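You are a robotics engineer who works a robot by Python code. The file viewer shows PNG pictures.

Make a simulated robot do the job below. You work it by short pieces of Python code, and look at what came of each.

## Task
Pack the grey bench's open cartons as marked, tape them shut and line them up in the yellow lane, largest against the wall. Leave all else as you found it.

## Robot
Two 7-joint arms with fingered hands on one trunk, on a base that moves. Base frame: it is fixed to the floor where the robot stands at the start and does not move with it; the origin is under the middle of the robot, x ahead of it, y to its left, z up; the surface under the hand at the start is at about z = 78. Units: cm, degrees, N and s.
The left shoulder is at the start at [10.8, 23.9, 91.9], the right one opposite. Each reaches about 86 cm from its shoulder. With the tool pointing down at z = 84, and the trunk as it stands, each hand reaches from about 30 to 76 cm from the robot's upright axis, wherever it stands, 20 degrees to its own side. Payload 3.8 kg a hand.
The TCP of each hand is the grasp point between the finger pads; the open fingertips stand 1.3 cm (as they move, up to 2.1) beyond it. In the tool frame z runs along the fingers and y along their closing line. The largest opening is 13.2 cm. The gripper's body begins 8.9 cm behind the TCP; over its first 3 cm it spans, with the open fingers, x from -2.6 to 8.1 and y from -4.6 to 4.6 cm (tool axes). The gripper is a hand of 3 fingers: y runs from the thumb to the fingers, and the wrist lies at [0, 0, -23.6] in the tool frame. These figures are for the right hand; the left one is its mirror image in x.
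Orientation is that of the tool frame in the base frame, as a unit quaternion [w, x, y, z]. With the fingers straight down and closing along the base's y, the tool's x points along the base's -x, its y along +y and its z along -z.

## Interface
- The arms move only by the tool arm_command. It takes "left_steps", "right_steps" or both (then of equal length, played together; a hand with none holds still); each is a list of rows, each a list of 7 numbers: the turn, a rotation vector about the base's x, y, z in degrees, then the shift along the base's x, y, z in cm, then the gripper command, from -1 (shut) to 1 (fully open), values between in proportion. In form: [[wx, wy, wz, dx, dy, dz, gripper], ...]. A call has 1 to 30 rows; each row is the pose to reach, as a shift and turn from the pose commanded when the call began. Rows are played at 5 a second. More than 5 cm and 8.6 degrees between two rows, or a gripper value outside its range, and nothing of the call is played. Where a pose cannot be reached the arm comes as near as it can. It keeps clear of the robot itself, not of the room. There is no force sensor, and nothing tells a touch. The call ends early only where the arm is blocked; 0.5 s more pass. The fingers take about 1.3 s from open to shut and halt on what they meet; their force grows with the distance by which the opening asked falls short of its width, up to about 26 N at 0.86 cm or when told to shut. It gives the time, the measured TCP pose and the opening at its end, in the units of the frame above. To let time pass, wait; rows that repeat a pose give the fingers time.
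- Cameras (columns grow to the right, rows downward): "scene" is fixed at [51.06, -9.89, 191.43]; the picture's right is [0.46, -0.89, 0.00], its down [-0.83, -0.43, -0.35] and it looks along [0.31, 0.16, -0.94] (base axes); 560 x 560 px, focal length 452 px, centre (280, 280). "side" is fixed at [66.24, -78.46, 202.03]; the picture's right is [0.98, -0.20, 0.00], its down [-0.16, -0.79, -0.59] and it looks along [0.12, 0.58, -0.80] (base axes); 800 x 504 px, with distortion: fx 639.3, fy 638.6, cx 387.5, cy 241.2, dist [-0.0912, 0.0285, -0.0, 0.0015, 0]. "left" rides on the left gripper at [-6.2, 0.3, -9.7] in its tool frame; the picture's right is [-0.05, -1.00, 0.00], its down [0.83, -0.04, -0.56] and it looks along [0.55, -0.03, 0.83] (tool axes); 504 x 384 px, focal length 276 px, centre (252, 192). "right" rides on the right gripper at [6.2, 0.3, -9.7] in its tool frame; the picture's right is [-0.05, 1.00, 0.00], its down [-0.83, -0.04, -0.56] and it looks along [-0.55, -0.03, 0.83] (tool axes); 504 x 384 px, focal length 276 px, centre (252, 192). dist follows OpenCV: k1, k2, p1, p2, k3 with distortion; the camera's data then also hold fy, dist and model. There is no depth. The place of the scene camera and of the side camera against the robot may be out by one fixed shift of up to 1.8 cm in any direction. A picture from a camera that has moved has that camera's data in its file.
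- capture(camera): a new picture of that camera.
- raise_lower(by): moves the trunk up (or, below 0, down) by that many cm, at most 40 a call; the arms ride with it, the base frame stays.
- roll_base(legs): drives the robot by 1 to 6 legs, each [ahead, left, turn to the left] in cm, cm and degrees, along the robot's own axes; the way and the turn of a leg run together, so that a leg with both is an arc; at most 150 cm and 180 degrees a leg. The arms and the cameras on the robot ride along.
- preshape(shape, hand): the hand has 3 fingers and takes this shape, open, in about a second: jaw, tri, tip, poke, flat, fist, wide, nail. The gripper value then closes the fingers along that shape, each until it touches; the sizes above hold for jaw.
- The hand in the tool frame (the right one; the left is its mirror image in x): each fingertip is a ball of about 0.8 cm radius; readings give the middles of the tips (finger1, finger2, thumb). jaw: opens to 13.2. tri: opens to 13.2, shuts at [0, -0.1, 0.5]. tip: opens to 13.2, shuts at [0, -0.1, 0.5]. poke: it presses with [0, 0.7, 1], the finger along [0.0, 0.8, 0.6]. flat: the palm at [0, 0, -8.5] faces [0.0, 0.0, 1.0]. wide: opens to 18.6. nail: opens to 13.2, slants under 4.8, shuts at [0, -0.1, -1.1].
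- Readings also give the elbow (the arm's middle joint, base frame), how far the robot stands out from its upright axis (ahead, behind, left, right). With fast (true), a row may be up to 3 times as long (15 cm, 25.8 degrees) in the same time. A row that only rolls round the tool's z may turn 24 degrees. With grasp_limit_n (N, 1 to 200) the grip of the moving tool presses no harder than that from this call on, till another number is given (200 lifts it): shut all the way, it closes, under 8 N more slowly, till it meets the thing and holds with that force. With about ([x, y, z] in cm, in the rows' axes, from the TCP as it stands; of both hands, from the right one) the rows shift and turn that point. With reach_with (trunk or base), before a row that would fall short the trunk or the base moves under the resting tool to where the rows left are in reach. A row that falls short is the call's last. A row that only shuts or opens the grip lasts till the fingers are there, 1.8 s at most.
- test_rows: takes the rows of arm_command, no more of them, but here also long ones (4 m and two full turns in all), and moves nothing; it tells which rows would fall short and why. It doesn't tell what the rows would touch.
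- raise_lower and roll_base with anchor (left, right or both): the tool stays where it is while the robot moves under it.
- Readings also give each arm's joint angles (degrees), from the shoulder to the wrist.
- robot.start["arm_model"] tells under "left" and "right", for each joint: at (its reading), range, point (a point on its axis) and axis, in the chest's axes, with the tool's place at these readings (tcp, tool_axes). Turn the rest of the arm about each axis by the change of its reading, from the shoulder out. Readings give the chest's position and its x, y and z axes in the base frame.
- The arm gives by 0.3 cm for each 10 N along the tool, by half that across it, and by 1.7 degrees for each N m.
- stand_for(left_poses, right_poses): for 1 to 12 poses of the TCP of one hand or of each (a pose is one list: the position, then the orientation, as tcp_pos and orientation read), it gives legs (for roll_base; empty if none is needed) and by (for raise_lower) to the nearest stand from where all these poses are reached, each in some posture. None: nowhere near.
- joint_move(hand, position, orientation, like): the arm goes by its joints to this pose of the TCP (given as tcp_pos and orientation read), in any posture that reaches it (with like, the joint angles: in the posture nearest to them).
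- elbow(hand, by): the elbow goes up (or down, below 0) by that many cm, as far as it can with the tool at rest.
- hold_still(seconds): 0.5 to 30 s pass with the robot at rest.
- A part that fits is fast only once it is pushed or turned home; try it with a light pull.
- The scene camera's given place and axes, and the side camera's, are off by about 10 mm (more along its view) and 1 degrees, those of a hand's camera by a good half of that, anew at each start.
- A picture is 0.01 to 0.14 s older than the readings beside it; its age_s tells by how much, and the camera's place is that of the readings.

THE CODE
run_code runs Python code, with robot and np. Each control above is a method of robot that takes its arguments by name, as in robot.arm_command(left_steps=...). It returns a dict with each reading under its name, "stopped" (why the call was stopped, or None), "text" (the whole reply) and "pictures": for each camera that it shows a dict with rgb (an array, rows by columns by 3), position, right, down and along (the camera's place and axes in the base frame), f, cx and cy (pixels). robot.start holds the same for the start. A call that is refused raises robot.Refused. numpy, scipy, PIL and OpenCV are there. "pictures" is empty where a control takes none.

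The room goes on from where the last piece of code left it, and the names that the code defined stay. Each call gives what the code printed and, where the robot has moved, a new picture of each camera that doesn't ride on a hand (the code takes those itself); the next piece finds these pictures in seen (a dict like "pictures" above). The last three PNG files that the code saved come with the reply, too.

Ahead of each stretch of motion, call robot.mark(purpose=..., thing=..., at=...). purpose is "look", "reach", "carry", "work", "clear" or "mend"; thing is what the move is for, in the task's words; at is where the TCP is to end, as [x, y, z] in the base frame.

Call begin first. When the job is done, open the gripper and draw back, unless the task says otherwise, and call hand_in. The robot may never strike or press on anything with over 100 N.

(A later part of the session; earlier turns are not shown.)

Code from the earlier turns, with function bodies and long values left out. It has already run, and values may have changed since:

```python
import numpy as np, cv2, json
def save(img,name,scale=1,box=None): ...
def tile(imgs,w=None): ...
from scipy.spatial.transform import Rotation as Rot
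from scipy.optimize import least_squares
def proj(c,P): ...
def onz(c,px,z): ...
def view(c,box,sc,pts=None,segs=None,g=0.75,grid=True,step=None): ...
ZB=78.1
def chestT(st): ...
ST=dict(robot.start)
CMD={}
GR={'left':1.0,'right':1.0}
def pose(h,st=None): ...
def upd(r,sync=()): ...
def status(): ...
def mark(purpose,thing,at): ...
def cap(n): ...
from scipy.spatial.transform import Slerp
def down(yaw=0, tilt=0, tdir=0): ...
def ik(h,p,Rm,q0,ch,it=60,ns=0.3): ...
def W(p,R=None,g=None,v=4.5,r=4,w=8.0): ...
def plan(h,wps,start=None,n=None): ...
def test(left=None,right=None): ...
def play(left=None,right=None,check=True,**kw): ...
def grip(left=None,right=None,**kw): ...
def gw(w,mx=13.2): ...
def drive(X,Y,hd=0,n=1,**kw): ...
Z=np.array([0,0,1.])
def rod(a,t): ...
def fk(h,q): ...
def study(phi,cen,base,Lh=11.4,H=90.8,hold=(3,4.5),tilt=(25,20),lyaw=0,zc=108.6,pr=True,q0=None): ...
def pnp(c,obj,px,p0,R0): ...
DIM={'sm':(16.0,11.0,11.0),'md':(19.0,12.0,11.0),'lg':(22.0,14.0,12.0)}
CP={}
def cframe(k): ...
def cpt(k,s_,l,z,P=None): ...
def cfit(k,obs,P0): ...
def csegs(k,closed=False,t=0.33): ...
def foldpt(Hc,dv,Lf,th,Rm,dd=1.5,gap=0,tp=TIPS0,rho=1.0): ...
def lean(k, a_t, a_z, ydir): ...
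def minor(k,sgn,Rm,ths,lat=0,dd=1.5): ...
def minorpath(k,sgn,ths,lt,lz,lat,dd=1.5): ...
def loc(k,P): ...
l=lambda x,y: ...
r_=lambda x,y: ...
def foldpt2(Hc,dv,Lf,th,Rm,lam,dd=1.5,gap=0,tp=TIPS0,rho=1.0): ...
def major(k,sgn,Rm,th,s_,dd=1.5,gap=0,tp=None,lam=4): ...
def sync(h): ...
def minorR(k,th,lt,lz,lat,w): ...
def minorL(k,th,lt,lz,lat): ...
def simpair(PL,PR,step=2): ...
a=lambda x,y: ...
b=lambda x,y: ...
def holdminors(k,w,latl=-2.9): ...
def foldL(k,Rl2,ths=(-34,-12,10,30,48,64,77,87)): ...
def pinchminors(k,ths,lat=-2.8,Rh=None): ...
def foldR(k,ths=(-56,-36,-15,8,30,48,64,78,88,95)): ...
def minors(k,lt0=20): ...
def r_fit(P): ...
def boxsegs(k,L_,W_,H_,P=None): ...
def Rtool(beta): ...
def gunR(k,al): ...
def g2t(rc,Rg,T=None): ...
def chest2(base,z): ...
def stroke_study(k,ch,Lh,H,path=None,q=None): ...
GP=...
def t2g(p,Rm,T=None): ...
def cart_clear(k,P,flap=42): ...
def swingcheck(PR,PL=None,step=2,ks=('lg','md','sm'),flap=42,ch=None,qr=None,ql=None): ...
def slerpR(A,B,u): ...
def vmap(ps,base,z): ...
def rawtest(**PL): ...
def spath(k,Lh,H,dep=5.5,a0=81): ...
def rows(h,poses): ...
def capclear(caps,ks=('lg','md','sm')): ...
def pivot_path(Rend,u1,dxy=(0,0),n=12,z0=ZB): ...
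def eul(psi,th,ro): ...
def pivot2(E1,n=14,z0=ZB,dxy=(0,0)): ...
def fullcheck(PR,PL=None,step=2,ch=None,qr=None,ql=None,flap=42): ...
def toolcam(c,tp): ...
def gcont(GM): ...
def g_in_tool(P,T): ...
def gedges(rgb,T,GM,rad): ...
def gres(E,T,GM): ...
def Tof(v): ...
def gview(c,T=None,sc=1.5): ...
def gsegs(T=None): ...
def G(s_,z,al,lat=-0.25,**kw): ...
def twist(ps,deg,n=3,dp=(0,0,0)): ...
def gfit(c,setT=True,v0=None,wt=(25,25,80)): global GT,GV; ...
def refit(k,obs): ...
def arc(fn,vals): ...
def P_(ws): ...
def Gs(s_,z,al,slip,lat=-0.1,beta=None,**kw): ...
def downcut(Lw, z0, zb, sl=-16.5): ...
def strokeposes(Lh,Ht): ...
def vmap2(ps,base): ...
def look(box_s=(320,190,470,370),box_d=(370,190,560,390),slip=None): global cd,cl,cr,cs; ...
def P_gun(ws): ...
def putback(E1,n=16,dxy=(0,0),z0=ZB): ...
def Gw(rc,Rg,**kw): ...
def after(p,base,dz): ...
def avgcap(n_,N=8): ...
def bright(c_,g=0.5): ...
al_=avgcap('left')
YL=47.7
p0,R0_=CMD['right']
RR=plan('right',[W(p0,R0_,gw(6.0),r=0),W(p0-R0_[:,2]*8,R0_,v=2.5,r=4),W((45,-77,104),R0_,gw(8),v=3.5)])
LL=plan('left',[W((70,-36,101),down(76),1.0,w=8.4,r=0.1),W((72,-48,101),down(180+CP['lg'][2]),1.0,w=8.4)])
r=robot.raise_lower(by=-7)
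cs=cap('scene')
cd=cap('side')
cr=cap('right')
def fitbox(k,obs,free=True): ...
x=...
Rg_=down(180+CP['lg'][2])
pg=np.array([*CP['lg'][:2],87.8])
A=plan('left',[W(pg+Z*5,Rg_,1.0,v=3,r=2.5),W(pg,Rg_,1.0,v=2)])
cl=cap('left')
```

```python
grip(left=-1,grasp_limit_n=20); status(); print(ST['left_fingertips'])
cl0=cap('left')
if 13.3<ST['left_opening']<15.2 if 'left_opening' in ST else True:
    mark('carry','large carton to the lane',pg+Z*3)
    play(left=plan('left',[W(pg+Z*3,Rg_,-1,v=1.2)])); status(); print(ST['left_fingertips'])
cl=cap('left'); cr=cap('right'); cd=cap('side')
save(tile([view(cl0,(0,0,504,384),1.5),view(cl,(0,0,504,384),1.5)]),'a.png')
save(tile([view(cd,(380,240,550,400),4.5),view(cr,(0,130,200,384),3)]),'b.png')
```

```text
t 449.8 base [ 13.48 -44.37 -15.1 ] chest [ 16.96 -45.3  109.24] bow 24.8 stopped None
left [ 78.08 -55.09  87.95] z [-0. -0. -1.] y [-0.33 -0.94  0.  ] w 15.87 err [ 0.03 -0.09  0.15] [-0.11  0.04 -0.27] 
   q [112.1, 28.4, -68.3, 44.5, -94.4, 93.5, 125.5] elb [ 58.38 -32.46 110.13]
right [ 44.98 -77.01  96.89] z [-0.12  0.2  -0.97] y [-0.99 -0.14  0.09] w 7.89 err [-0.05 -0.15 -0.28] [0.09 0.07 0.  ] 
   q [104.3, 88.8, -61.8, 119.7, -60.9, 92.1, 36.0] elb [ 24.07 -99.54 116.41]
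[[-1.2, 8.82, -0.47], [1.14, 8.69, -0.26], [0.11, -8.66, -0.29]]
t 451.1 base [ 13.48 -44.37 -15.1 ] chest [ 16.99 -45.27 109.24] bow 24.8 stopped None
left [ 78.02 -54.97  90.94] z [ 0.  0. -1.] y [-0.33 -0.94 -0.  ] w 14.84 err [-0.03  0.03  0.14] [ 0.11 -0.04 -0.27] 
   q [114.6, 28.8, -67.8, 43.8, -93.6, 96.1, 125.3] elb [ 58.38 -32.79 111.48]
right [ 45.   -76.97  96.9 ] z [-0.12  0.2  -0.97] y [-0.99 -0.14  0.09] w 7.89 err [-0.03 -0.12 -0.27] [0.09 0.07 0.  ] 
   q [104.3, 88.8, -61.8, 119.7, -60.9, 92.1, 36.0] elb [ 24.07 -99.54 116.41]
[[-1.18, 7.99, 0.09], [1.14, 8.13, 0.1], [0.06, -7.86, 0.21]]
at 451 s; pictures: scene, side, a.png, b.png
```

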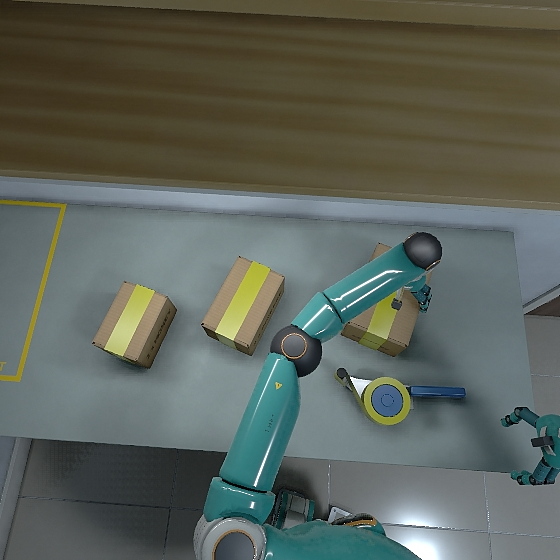

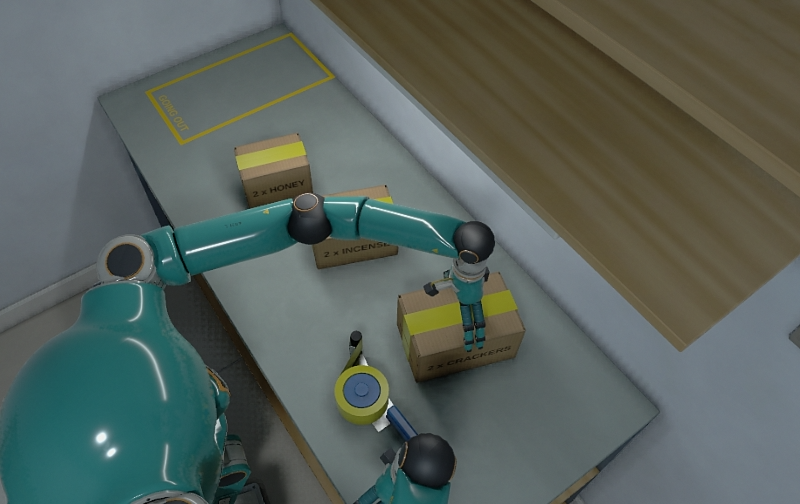

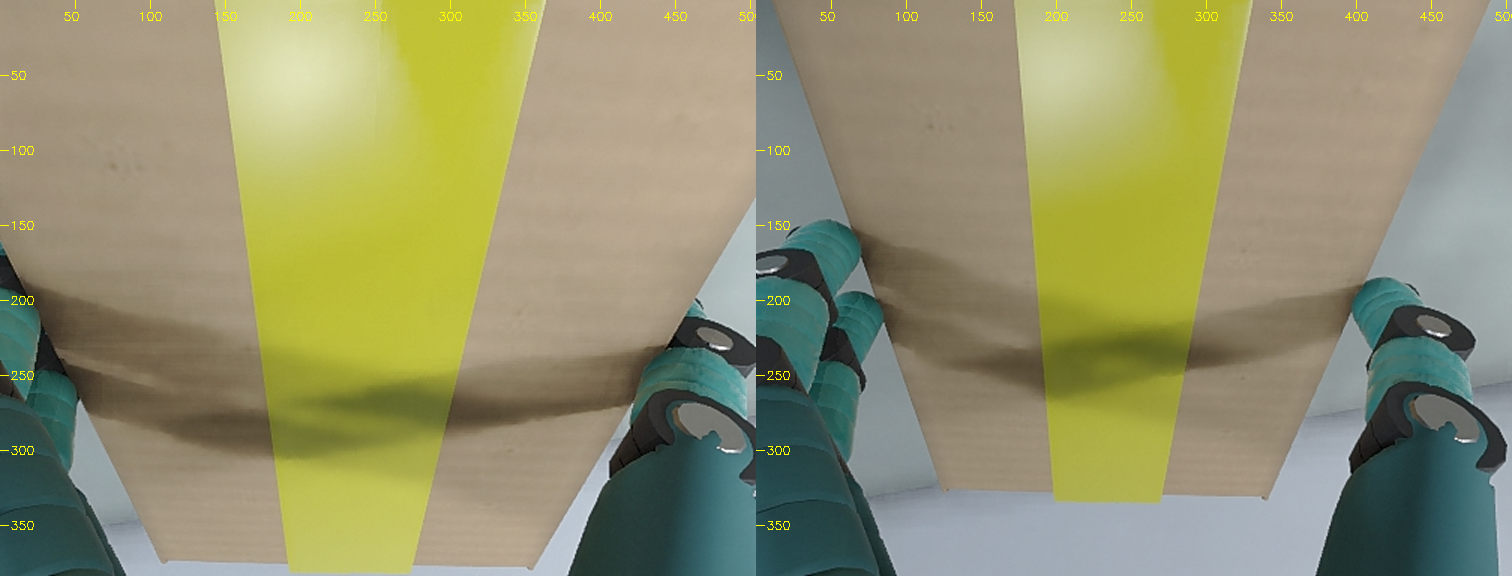

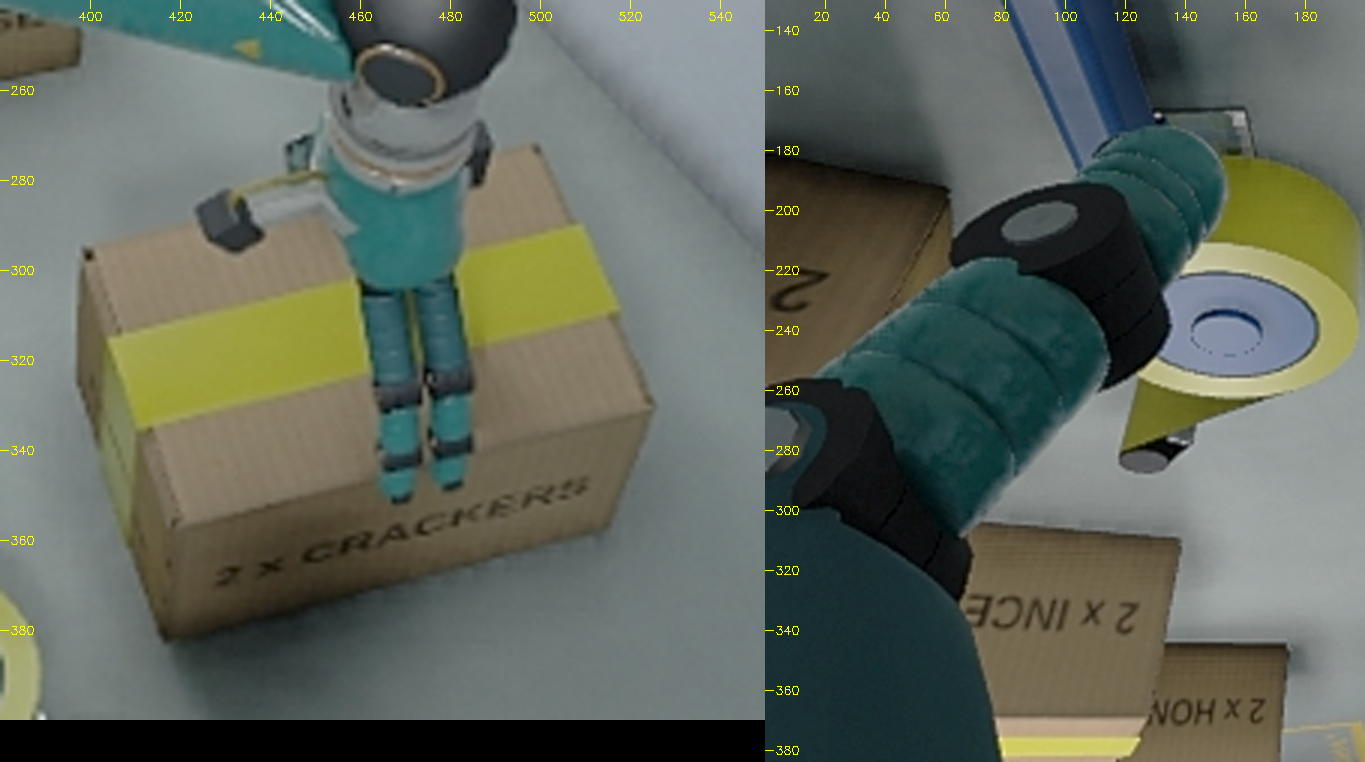

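```python
def toolpt(c,px,x0,pR):
    p,Rm=pR; o=onz(c,px,0); o2=onz(c,px,100); a=Rm.T@(o-p); b=Rm.T@(o2-p); t=(x0-a[0])/(b[0]-a[0]); return a+t*(b-a)
cl=avgcap('left',4); print([ (k_,v) for k_,v in ST.items() if 'left' in k_ and ('open' in k_ or 'finger' in k_)])
save(tile([view(cl,(370,160,504,340),5),view(cl,(0,120,134,300),5)]),'a.png')
pR=pose('left')
for nm,px,x0 in(('thumb DIP',(452,217),-0.9),('thumb PIP',(453,288),-1.0),('f DIP',(8,176),-2.1),('thumb tip',(420,205),0)): print(nm,np.round(toolpt(cl,px,x0,pR),2))
```

```text
[('left_fingertips', [[-1.18, 7.99, 0.09], [1.14, 8.13, 0.1], [0.06, -7.86, 0.21]])]
thumb DIP [-0.9  -7.96 -1.6 ]
thumb PIP [-1.   -5.84 -4.93]
f DIP [-2.1   7.33 -2.16]
thumb tip [ 0.   -8.13  0.38]
at 451 s; pictures: a.png
```

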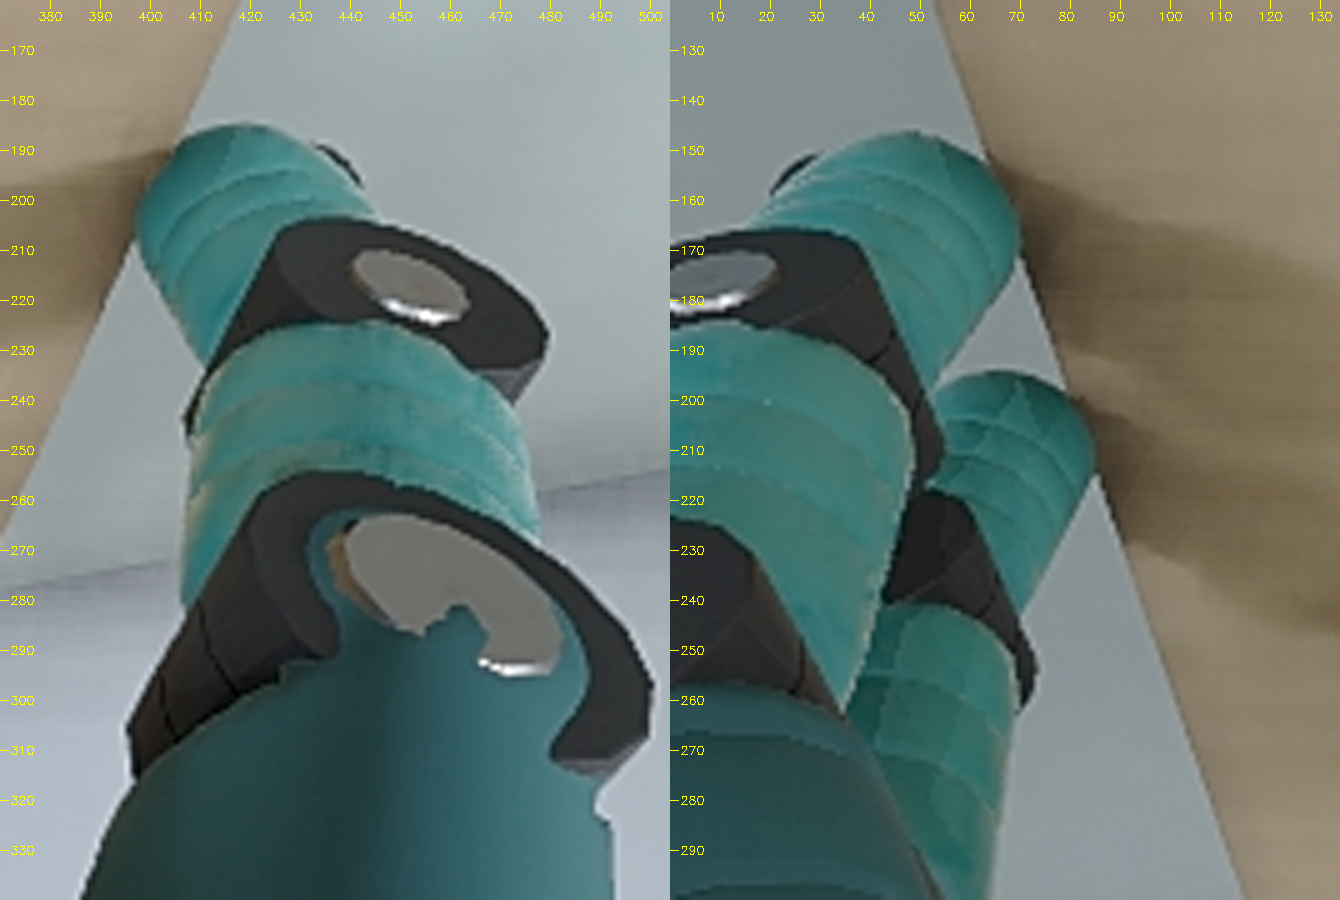

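```python
gww=lambda w:2*w/18.6-1
p0=CMD['left'][0]; pg=np.array([*CP['lg'][:2],89.2])
mark('mend','large carton: grip anew',pg)
A=plan('left',[W(p0+Z*0.2,Rg_,gww(16.8),r=0),W(pg,Rg_,gww(16.8),v=1.0)]); A=[(p,R_,gww(16.8)) for p,R_,g in A]
play(left=[(p0,Rg_,gww(16.8))]*2+A); status(); print(ST['left_fingertips'])
grip(left=-1,grasp_limit_n=200); status(); print(ST['left_fingertips'])
cl0=cap('left')
save(tile([view(cl0,(0,0,504,384),1.5),view(cap('side'),(380,240,550,400),4)]),'a.png')
```

```text
t 454.5 base [ 13.48 -44.37 -15.1 ] chest [ 16.99 -45.28 109.24] bow 24.8 stopped None
left [ 78.07 -54.92  89.27] z [-0.  0. -1.] y [-0.33 -0.94 -0.  ] w 16.71 err [0.02 0.08 0.07] [ 0.15  0.07 -0.27] 
   q [113.2, 28.8, -68.2, 44.6, -93.9, 94.8, 125.6] elb [ 58.9  -32.32 110.51]
right [ 45.   -76.98  96.89] z [-0.12  0.2  -0.97] y [-0.99 -0.14  0.09] w 7.89 err [-0.03 -0.13 -0.28] [0.09 0.07 0.  ] 
   q [104.3, 88.8, -61.8, 119.7, -60.9, 92.1, 36.0] elb [ 24.07 -99.54 116.41]
[[-1.2, 9.03, -0.7], [1.17, 9.13, -0.64], [-0.06, -9.26, -0.8]]
t 455.8 base [ 13.48 -44.37 -15.1 ] chest [ 16.96 -45.32 109.24] bow 24.8 stopped None
left [ 78.17 -55.13  89.44] z [-0. -0. -1.] y [-0.33 -0.94  0.  ] w 14.96 err [ 0.12 -0.13  0.24] [-0.11  0.04 -0.27] 
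   q [113.3, 28.8, -68.1, 44.5, -93.9, 94.8, 125.5] elb [ 58.64 -32.67 110.87]
right [ 44.97 -77.01  96.89] z [-0.12  0.2  -0.97] y [-0.99 -0.14  0.09] w 7.89 err [-0.06 -0.16 -0.28] [0.09 0.07 0.  ] 
   q [104.3, 88.8, -61.8, 119.7, -60.9, 92.1, 36.0] elb [ 24.07 -99.54 116.41]
[[-1.23, 8.11, 0.09], [1.23, 8.1, 0.15], [-0.06, -7.97, 0.11]]
at 456 s; pictures: scene, side, a.png
```

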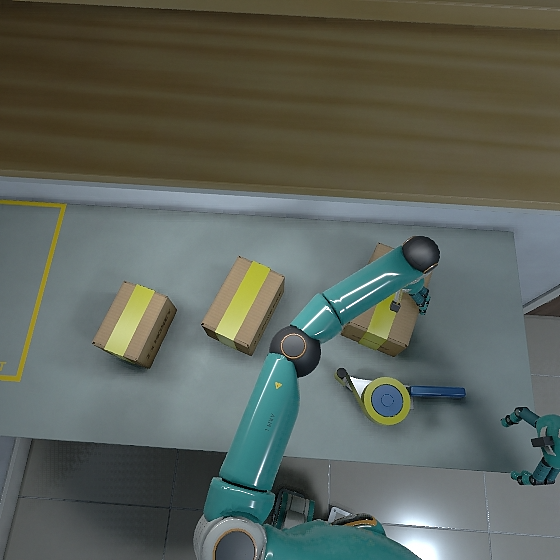

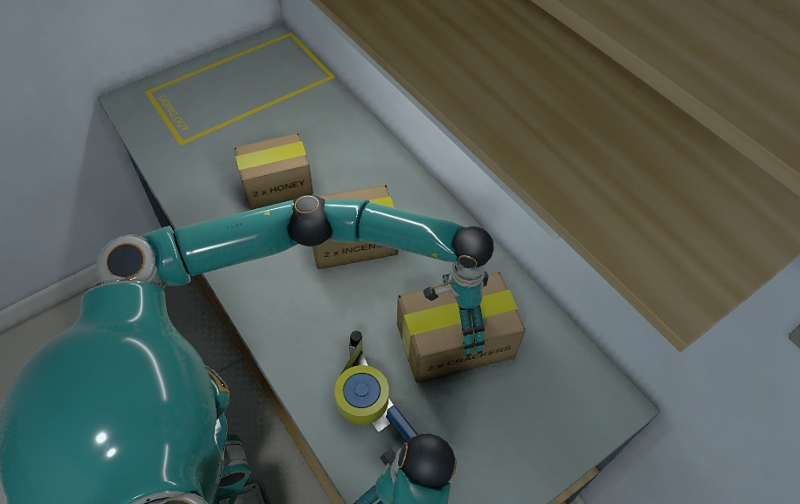

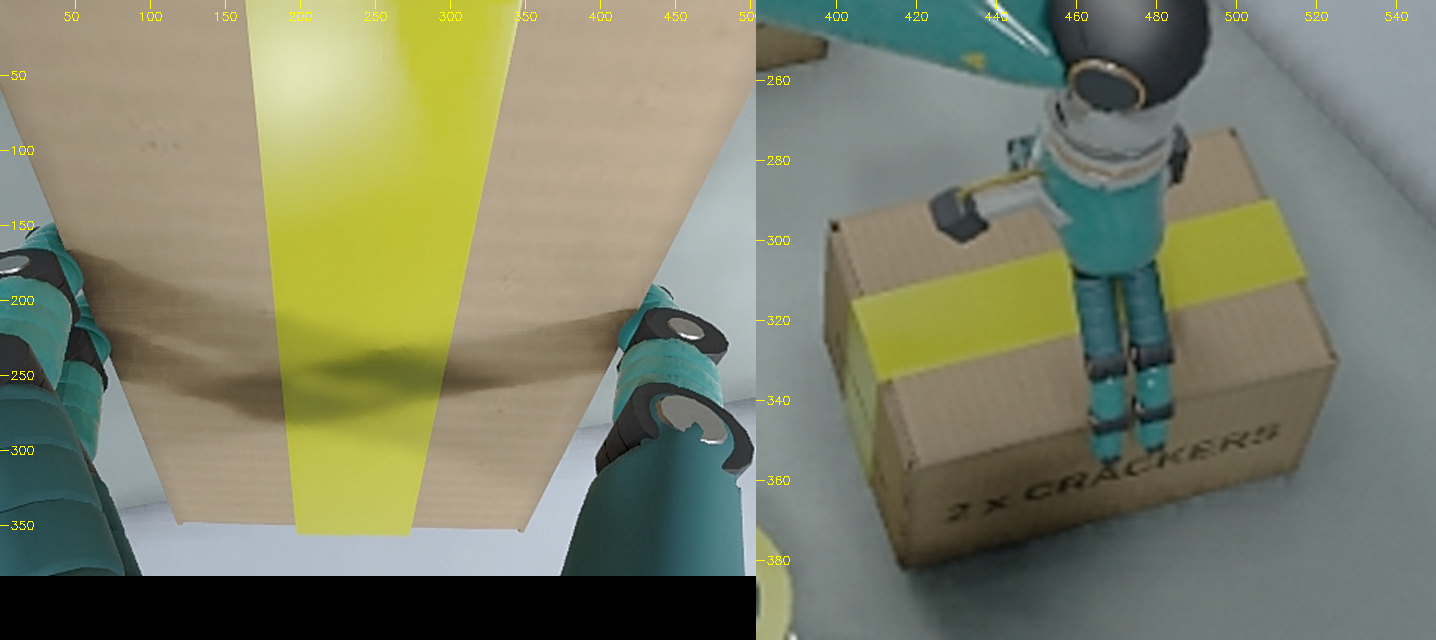

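```python
mark('carry','large carton to the lane',pg+Z*1.4)
play(left=plan('left',[W(pg+Z*1.4,Rg_,-1,v=0.4)])); status(); print(ST['left_fingertips'])
cl=cap('left'); cd=cap('side'); cr=cap('right')
save(tile([view(cl0,(0,0,504,384),1.5),view(cl,(0,0,504,384),1.5)]),'a.png')
save(tile([view(cd,(380,240,550,400),4.5),view(cr,(0,130,200,384),3)]),'b.png')
```

```text
t 457.2 base [ 13.48 -44.37 -15.1 ] chest [ 16.94 -45.13 109.24] bow 24.8 stopped None
left [ 78.16 -54.89  90.53] z [-0.  0. -1.] y [-0.33 -0.94 -0.  ] w 14.56 err [ 0.11  0.11 -0.07] [ 0.04  0.11 -0.27] 
   q [114.3, 29.0, -67.9, 44.3, -93.5, 95.9, 125.4] elb [ 58.67 -32.81 111.48]
right [ 45.03 -76.99  96.9 ] z [-0.12  0.2  -0.97] y [-0.99 -0.14  0.09] w 7.89 err [-0.01 -0.14 -0.27] [0.09 0.07 0.  ] 
   q [104.3, 88.8, -61.8, 119.7, -60.9, 92.1, 36.0] elb [ 24.07 -99.54 116.41]
[[-1.23, 8.11, 0.09], [1.23, 8.1, 0.15], [-0.06, -7.97, 0.11]]
at 457 s; pictures: scene, side, a.png, b.png
```

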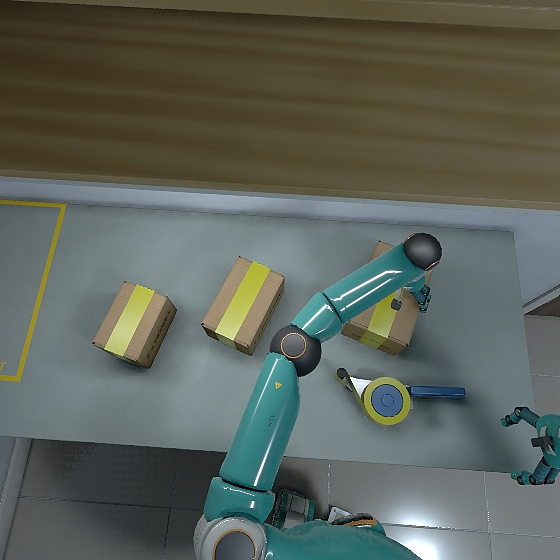

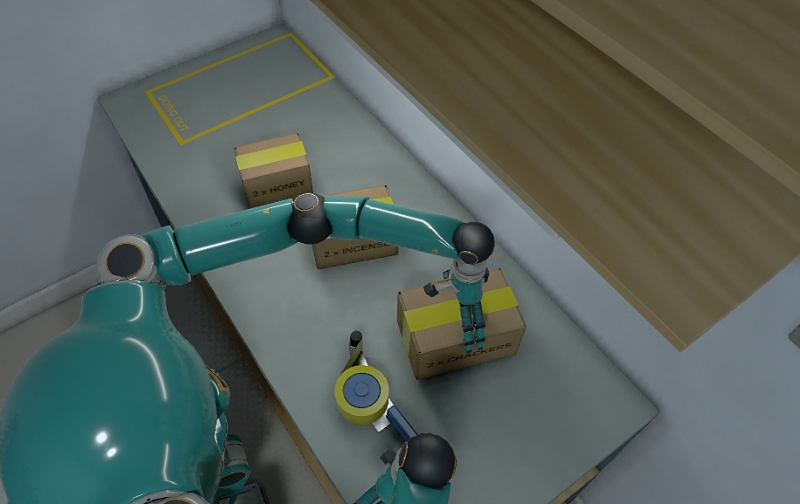

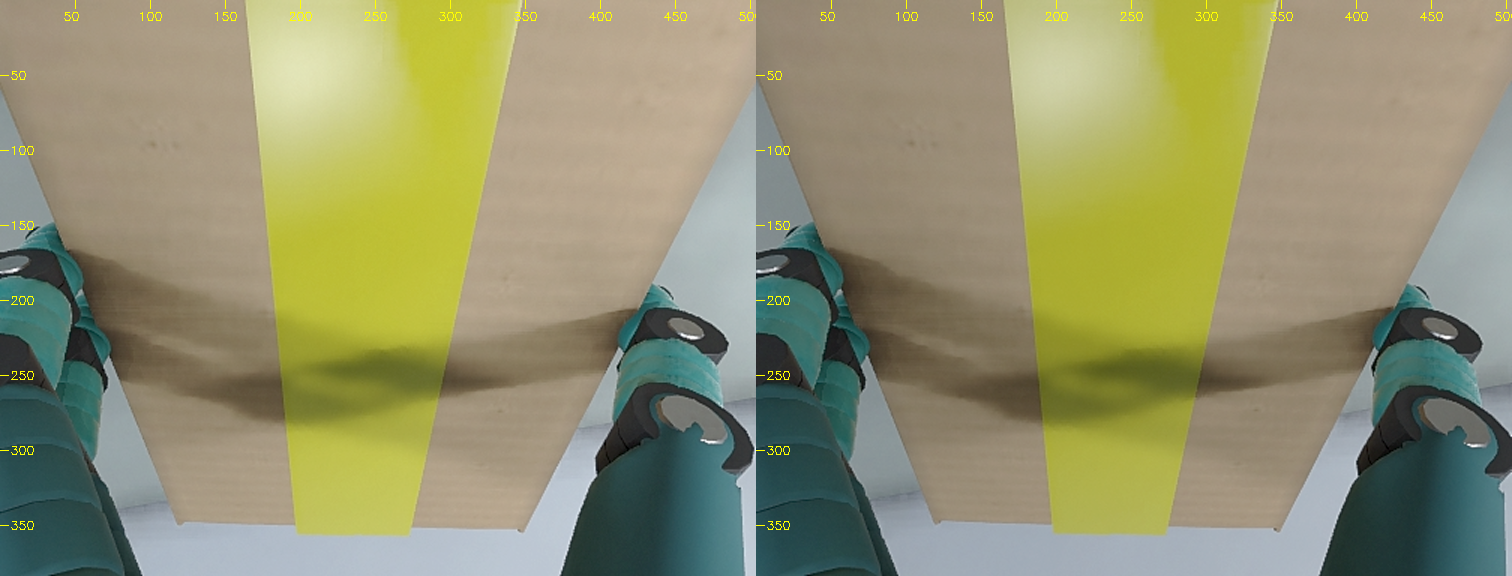

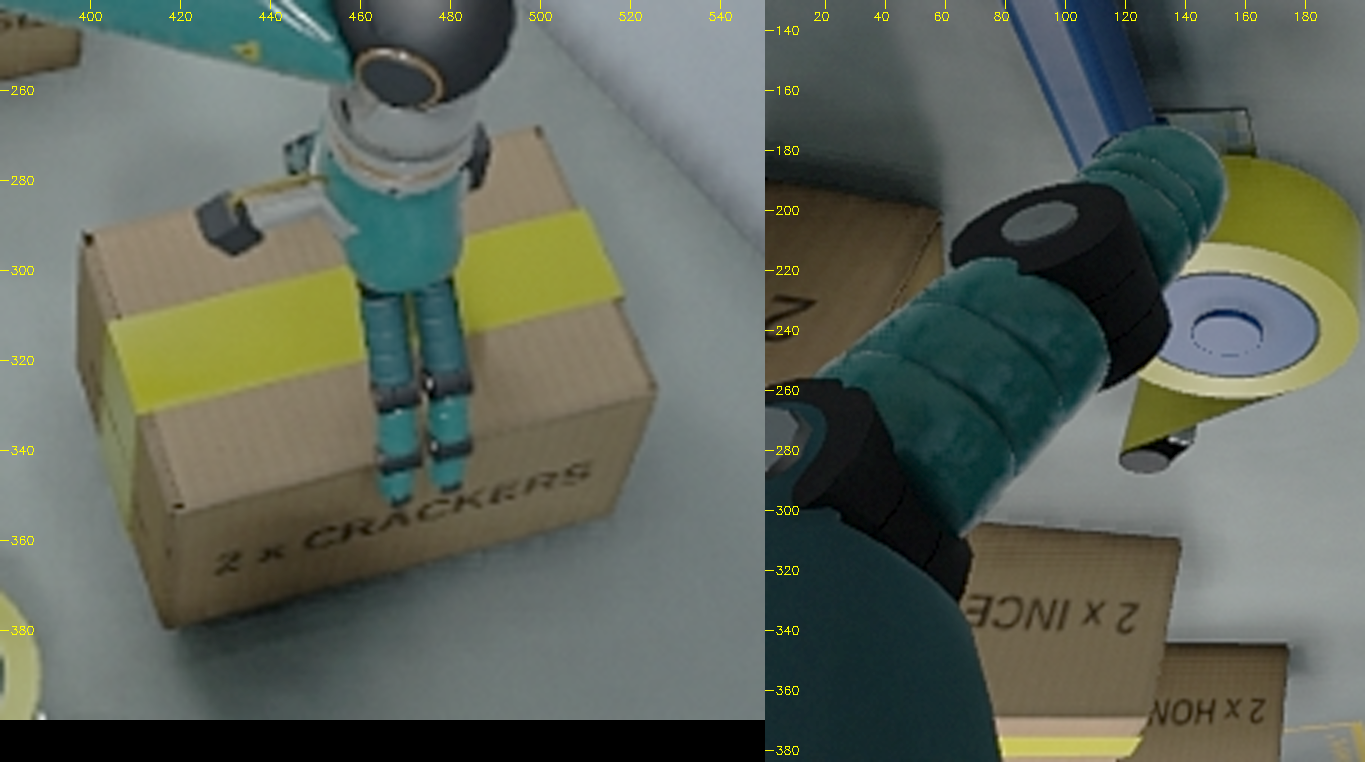

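```python
def ease(h,wps,start=None,pre=2,post=3):
    # plan with gentle start and stop
    P=plan(h,wps,start); st=start or (*CMD[h],GR[h]); P=[st]+P; n=len(P)-1
    RS=Slerp(np.arange(n+1),Rot.from_matrix(np.array([p[1] for p in P]))); Ps=np.array([p[0] for p in P]); G=[p[2] for p in P]
    N=n+2; wt=np.ones(N); wt[:2]=[0.45,0.75]; wt[-2:]=[0.75,0.45]; ts=np.cumsum(wt)/wt.sum()*n
    return [(np.array([np.interp(t,np.arange(n+1),Ps[:,j]) for j in range(3)]),RS(min(t,n)).as_matrix(),float(np.interp(t,np.arange(n+1),G))) for t in ts]
OD={'lg':(22.7,14.5,12.4),'md':(19.7,12.5,11.4),'sm':(16.7,11.5,11.4)}
def heldpts(k_,p,Rm,dz):
    L_,W_,H_=OD[k_]; return p+np.array([[x,y,z] for x in np.linspace(-L_/2,L_/2,9) for y in np.linspace(-W_/2,W_/2,6) for z in(dz,dz-H_/2,dz-H_)])@Rm.T
def boxdist(k_,P):
    L_,W_,H_=OD[k_]; c,et,ez=cframe(k_); d=np.c_[np.abs((P-c)@et)-L_/2,np.abs((P-c)@ez)-W_/2,P[:,2]-ZB-H_]
    return (np.linalg.norm(np.maximum(d,0),axis=1)+np.minimum(d.max(1),0)).min()
GUNP=(lambda rc,Rg:rc+GP@Rg.T)(np.array([59.8,-44.3,80.9]),down(92))
A=ease('left',[W((77,-53.5,96.5),down(159),-1,v=2,r=4),W((68.4,-41,103),down(136),-1,v=2.6)])
dzL=89.35-ZB
for p in A[::2]:
    P=heldpts('lg',p[0],p[1],dzL); print(np.round(p[0],1),'md %.1f gun %.1f'%(boxdist('md',P),np.linalg.norm(P[:,None]-GUNP[None],axis=2).min()))
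mark('carry','large carton to the lane',A[-1][0])
play(left=A); status(); print(ST['left_fingertips'])
cl=cap('left'); save(tile([view(cl0,(0,0,504,384),1.5),view(cl,(0,0,504,384),1.5)]),'a.png')
```

```text
[ 78.  -54.9  91. ] md 18.1 gun 5.9
[ 77.5 -54.2  93.6] md 17.5 gun 5.3
[ 76.4 -52.6  96.6] md 16.0 gun 3.8
[ 74.2 -49.4  98.6] md 12.8 gun 4.6
[ 71.7 -45.9 100.5] md 9.3 gun 5.7
[ 69.3 -42.3 102.3] md 6.1 gun 7.6
[ 68.4 -41.  103. ] md 5.2 gun 8.3
t 460.1 base [ 13.48 -44.37 -15.1 ] chest [ 16.85 -45.14 109.36] bow 24.7 stopped None
left [ 68.29 -41.04 102.91] z [ 0.  0. -1.] y [-0.7  -0.72  0.  ] w 14.57 err [-0.11 -0.04 -0.09] [ 0.    0.   -0.27] 
   q [120.4, 64.0, -68.7, 92.3, -74.6, 102.7, 118.6] elb [ 56.87 -14.42 119.45]
right [ 45.04 -76.97  96.88] z [-0.11  0.2  -0.97] y [-0.99 -0.14  0.09] w 7.89 err [ 0.01 -0.11 -0.29] [ 0.14 -0.18 -0.03] 
   q [103.9, 88.9, -61.9, 119.9, -61.2, 91.6, 35.8] elb [ 24.05 -99.76 116.71]
[[-1.23, 8.11, 0.09], [1.23, 8.1, 0.15], [-0.06, -7.97, 0.11]]
at 460 s; pictures: scene, side, a.png
```

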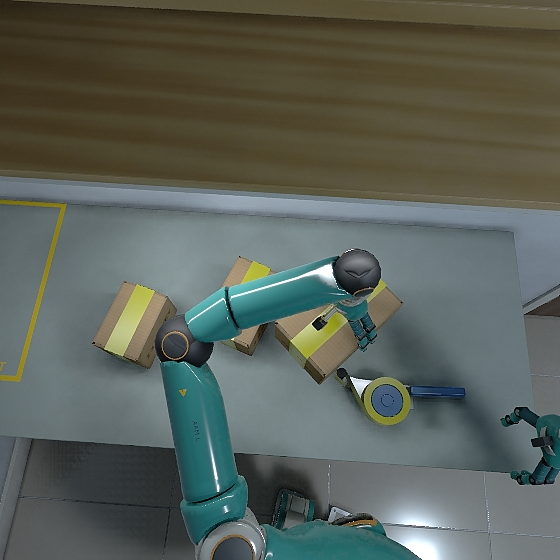

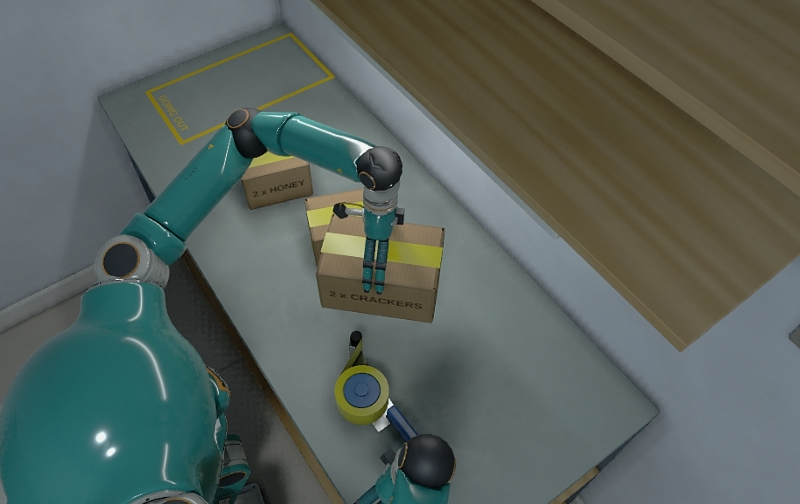

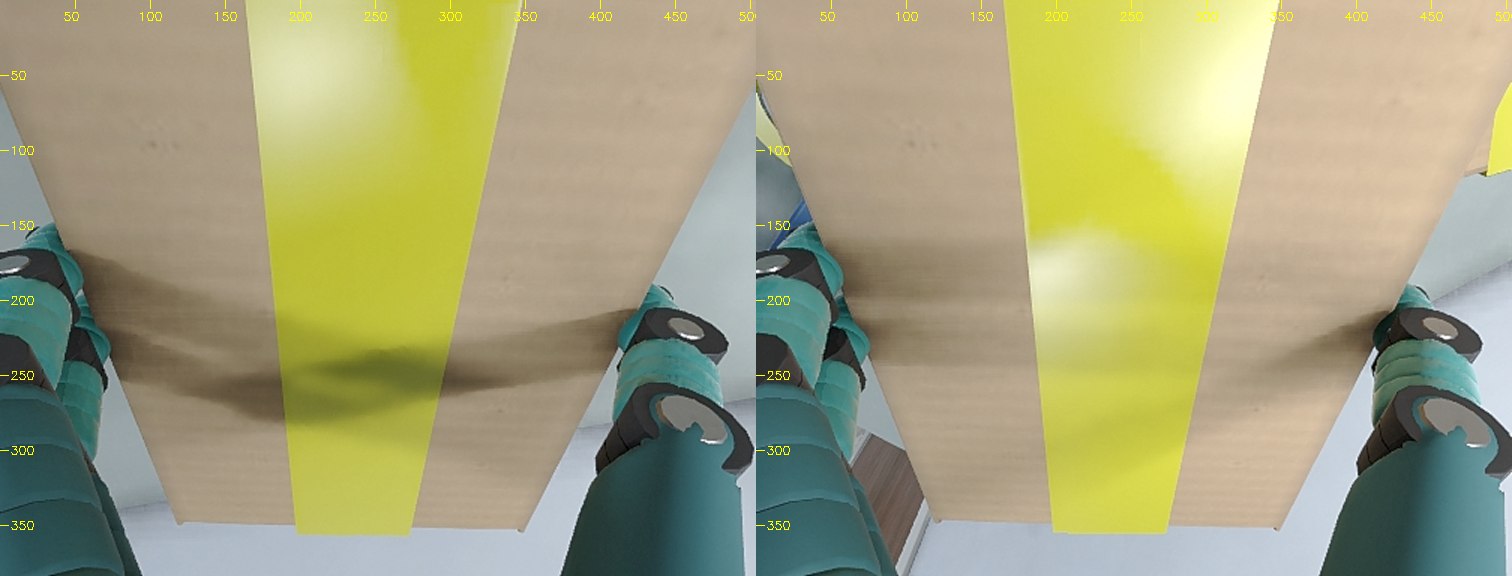

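```python
S2=(13.2,10,-33)
mark('carry','large carton to the lane',after((*CMD['left'],-1),S2,0)[0])
drive(*S2,n=2); status(); print(ST['left_fingertips'])
cl=cap('left'); cd=cap('side'); cs=cap('scene')
save(tile([view(cl,(0,0,504,384),1.5),view(cd,(220,100,370,250),5)]),'a.png')
```

```text
t 465.5 base [ 14.1   11.31 -33.3 ] chest [ 16.93   9.56 109.41] bow 24.7 stopped None
left [ 66.85  -2.54 102.85] z [ 0. -0. -1.] y [-0.89 -0.46  0.  ] w 14.57 err [0. 0. 0.] [0. 0. 0.] 
   q [120.3, 64.0, -68.7, 92.5, -74.6, 102.7, 118.8] elb [ 64.86  26.22 119.75]
right [ 33.69 -29.32  96.92] z [-0.05  0.23 -0.97] y [-0.98  0.18  0.09] w 7.89 err [0. 0. 0.] [0. 0. 0.] 
   q [103.9, 88.9, -61.9, 119.9, -61.2, 91.6, 35.8] elb [  6.66 -44.23 116.91]
[[-1.23, 8.11, 0.09], [1.23, 8.1, 0.15], [-0.06, -7.97, 0.11]]
at 466 s; pictures: scene, side, a.png
```

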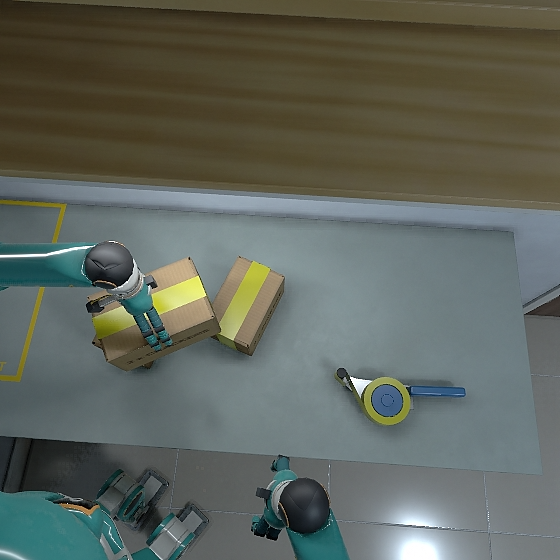

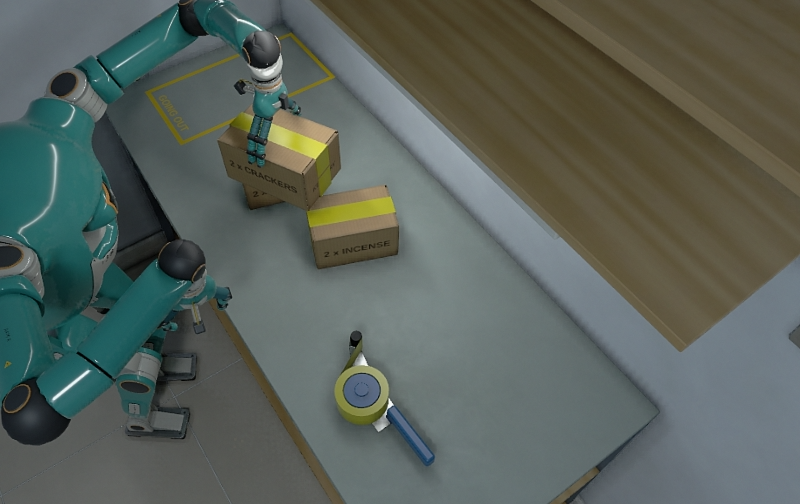

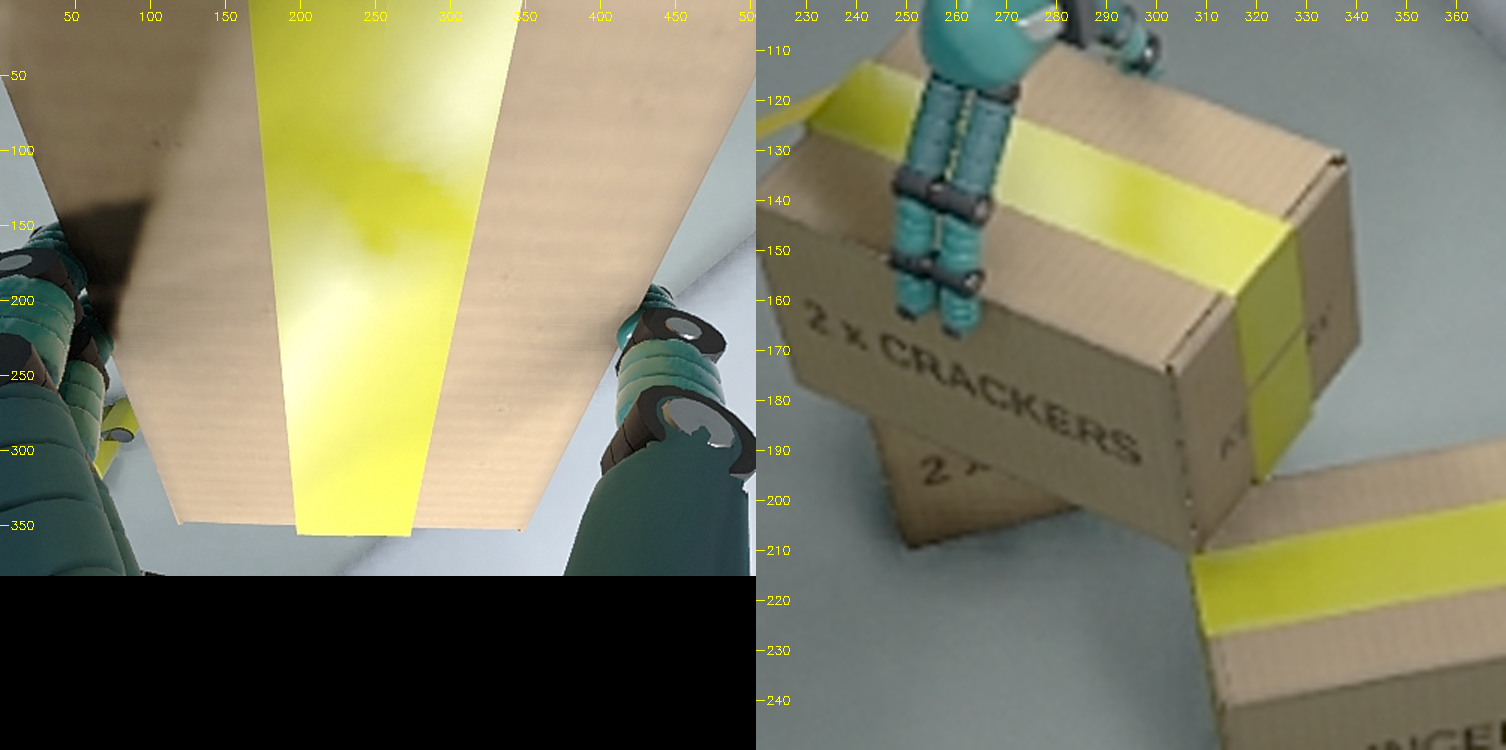

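```python
XL=90.5
A=ease('left',[W((71,26,102.5),down(102),-1,v=3,r=10),W((86,45.5,94),down(91),-1,v=2.8,r=5),W((XL,YL,90.4),down(90),-1,v=2)])
ch=chestT(ST); q=ST['left_joint angles']
for p in A[::3]+A[-1:]:
    P=heldpts('lg',p[0],p[1],dzL); q,e,el=ik('left',p[0],p[1],q,ch); print(np.round(p[0],1),'sm %.1f md %.1f'%(boxdist('sm',P),boxdist('md',P)),'e %.1f'%e,np.round(q).astype(int),np.round(el))
print(test(left=A+[(np.array([XL,YL,89.2]),down(90),-1),(np.array([XL-0.3,YL,92]),down(90),-1)]))
```

```text
[ 67.   -1.8 102.8] sm 2.1 md 2.1 e 0.0 [131  68 -86  94 -68  94 115] [ 63.  28. 123.]
[ 68.    5.4 102.8] sm 2.0 md 3.6 e 0.0 [133  80 -89 103 -67  94 107] [ 62.  35. 123.]
[ 69.3  14.1 102.6] sm 1.9 md 11.6 e 0.0 [131  94 -87 109 -68  96  95] [ 60.  42. 122.]
[ 71.   22.4 102.2] sm 1.5 md 19.9 e 0.0 [125 106 -83 110 -70  99  79] [ 56.  48. 120.]
[ 74.2  29.7 100.7] sm 5.1 md 27.5 e 0.0 [115 114 -79 104 -72  97  60] [ 53.  51. 120.]
[78.8 36.1 98.1] sm 12.7 md 34.7 e 0.0 [106 115 -79  92 -73  93  42] [ 53.  51. 119.]
[83.5 42.3 95.4] sm 20.1 md 41.9 e 0.0 [100 111 -81  74 -72  89  23] [ 55.  50. 119.]
[88.  46.5 92.4] sm 25.6 md 47.2 e 0.0 [ 96 102 -84  53 -70  87   7] [ 58.  47. 117.]
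[90.5 47.7 90.4] sm 27.5 md 49.2 e 0.0 [ 94  94 -85  37 -68  87  -2] [ 61.  44. 114.]
[90.5 47.7 90.4] sm 27.5 md 49.2 e 0.0 [ 94  94 -85  37 -68  87  -2] [ 61.  44. 115.]
(True, 'every row is in reach')
at 466 s; pictures: scene, side
```

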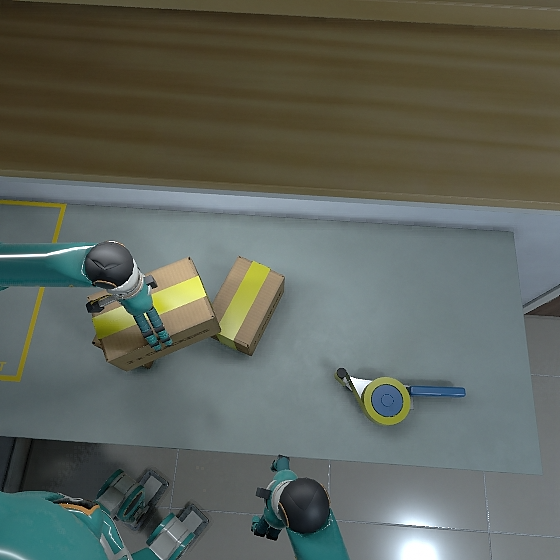

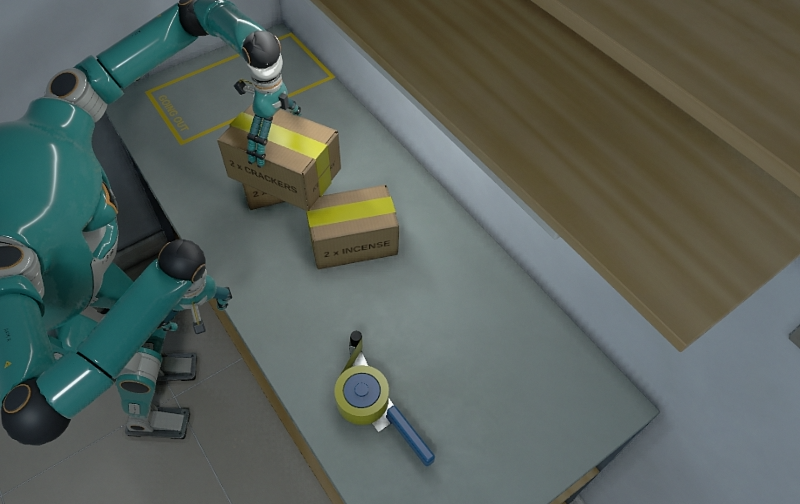

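```python
A=ease('left',[W((72,29,103),down(100),-1,v=3,r=7),W((86,45.5,94.5),down(91),-1,v=2.8,r=5),W((XL,YL,90.4),down(90),-1,v=2)])
print(min(boxdist('sm',heldpts('lg',p[0],p[1],dzL)) for p in A))
mark('carry','large carton to the lane',(XL,YL,89.3))
play(left=A); status(); print(ST['left_fingertips'])
cl=cap('left'); cd=cap('side'); cs=cap('scene')
p,Rm=pose('left'); lift=p[2]-89.4
sg=[(a+Z*lift,b+Z*lift) for a,b in boxsegs('lg',22.4,14.4,12.3,(p[0],p[1],-90))]
save(tile([view(cd,(230,0,350,110),7,segs=sg),view(cs,(0,170,90,290),6.4,segs=sg)]),'a.png')
save(tile([view(cl,(0,0,504,384),1.8)]),'b.png')
```

```text
2.066371030481468
t 471.8 base [ 14.1   11.34 -33.3 ] chest [ 16.92   9.76 109.41] bow 24.7 stopped None
left [90.84 47.67 90.49] z [ 0.  0. -1.] y [-1. -0. -0.] w 14.54 err [ 0.34 -0.03  0.09] [ 0.06 -0.1   0.01] 
   q [93.3, 92.8, -82.4, 35.0, -70.0, 87.9, -2.7] elb [ 61.3   43.4  114.18]
right [ 33.54 -29.27  96.98] z [-0.05  0.23 -0.97] y [-0.98  0.18  0.09] w 7.89 err [-0.14  0.05  0.06] [0. 0. 0.] 
   q [103.9, 88.9, -61.9, 119.9, -61.2, 91.6, 35.8] elb [  6.64 -43.82 117.05]
[[-1.15, 7.99, 0.05], [1.23, 8.07, 0.1], [-0.06, -7.97, 0.11]]
at 472 s; pictures: scene, side, a.png, b.png
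```

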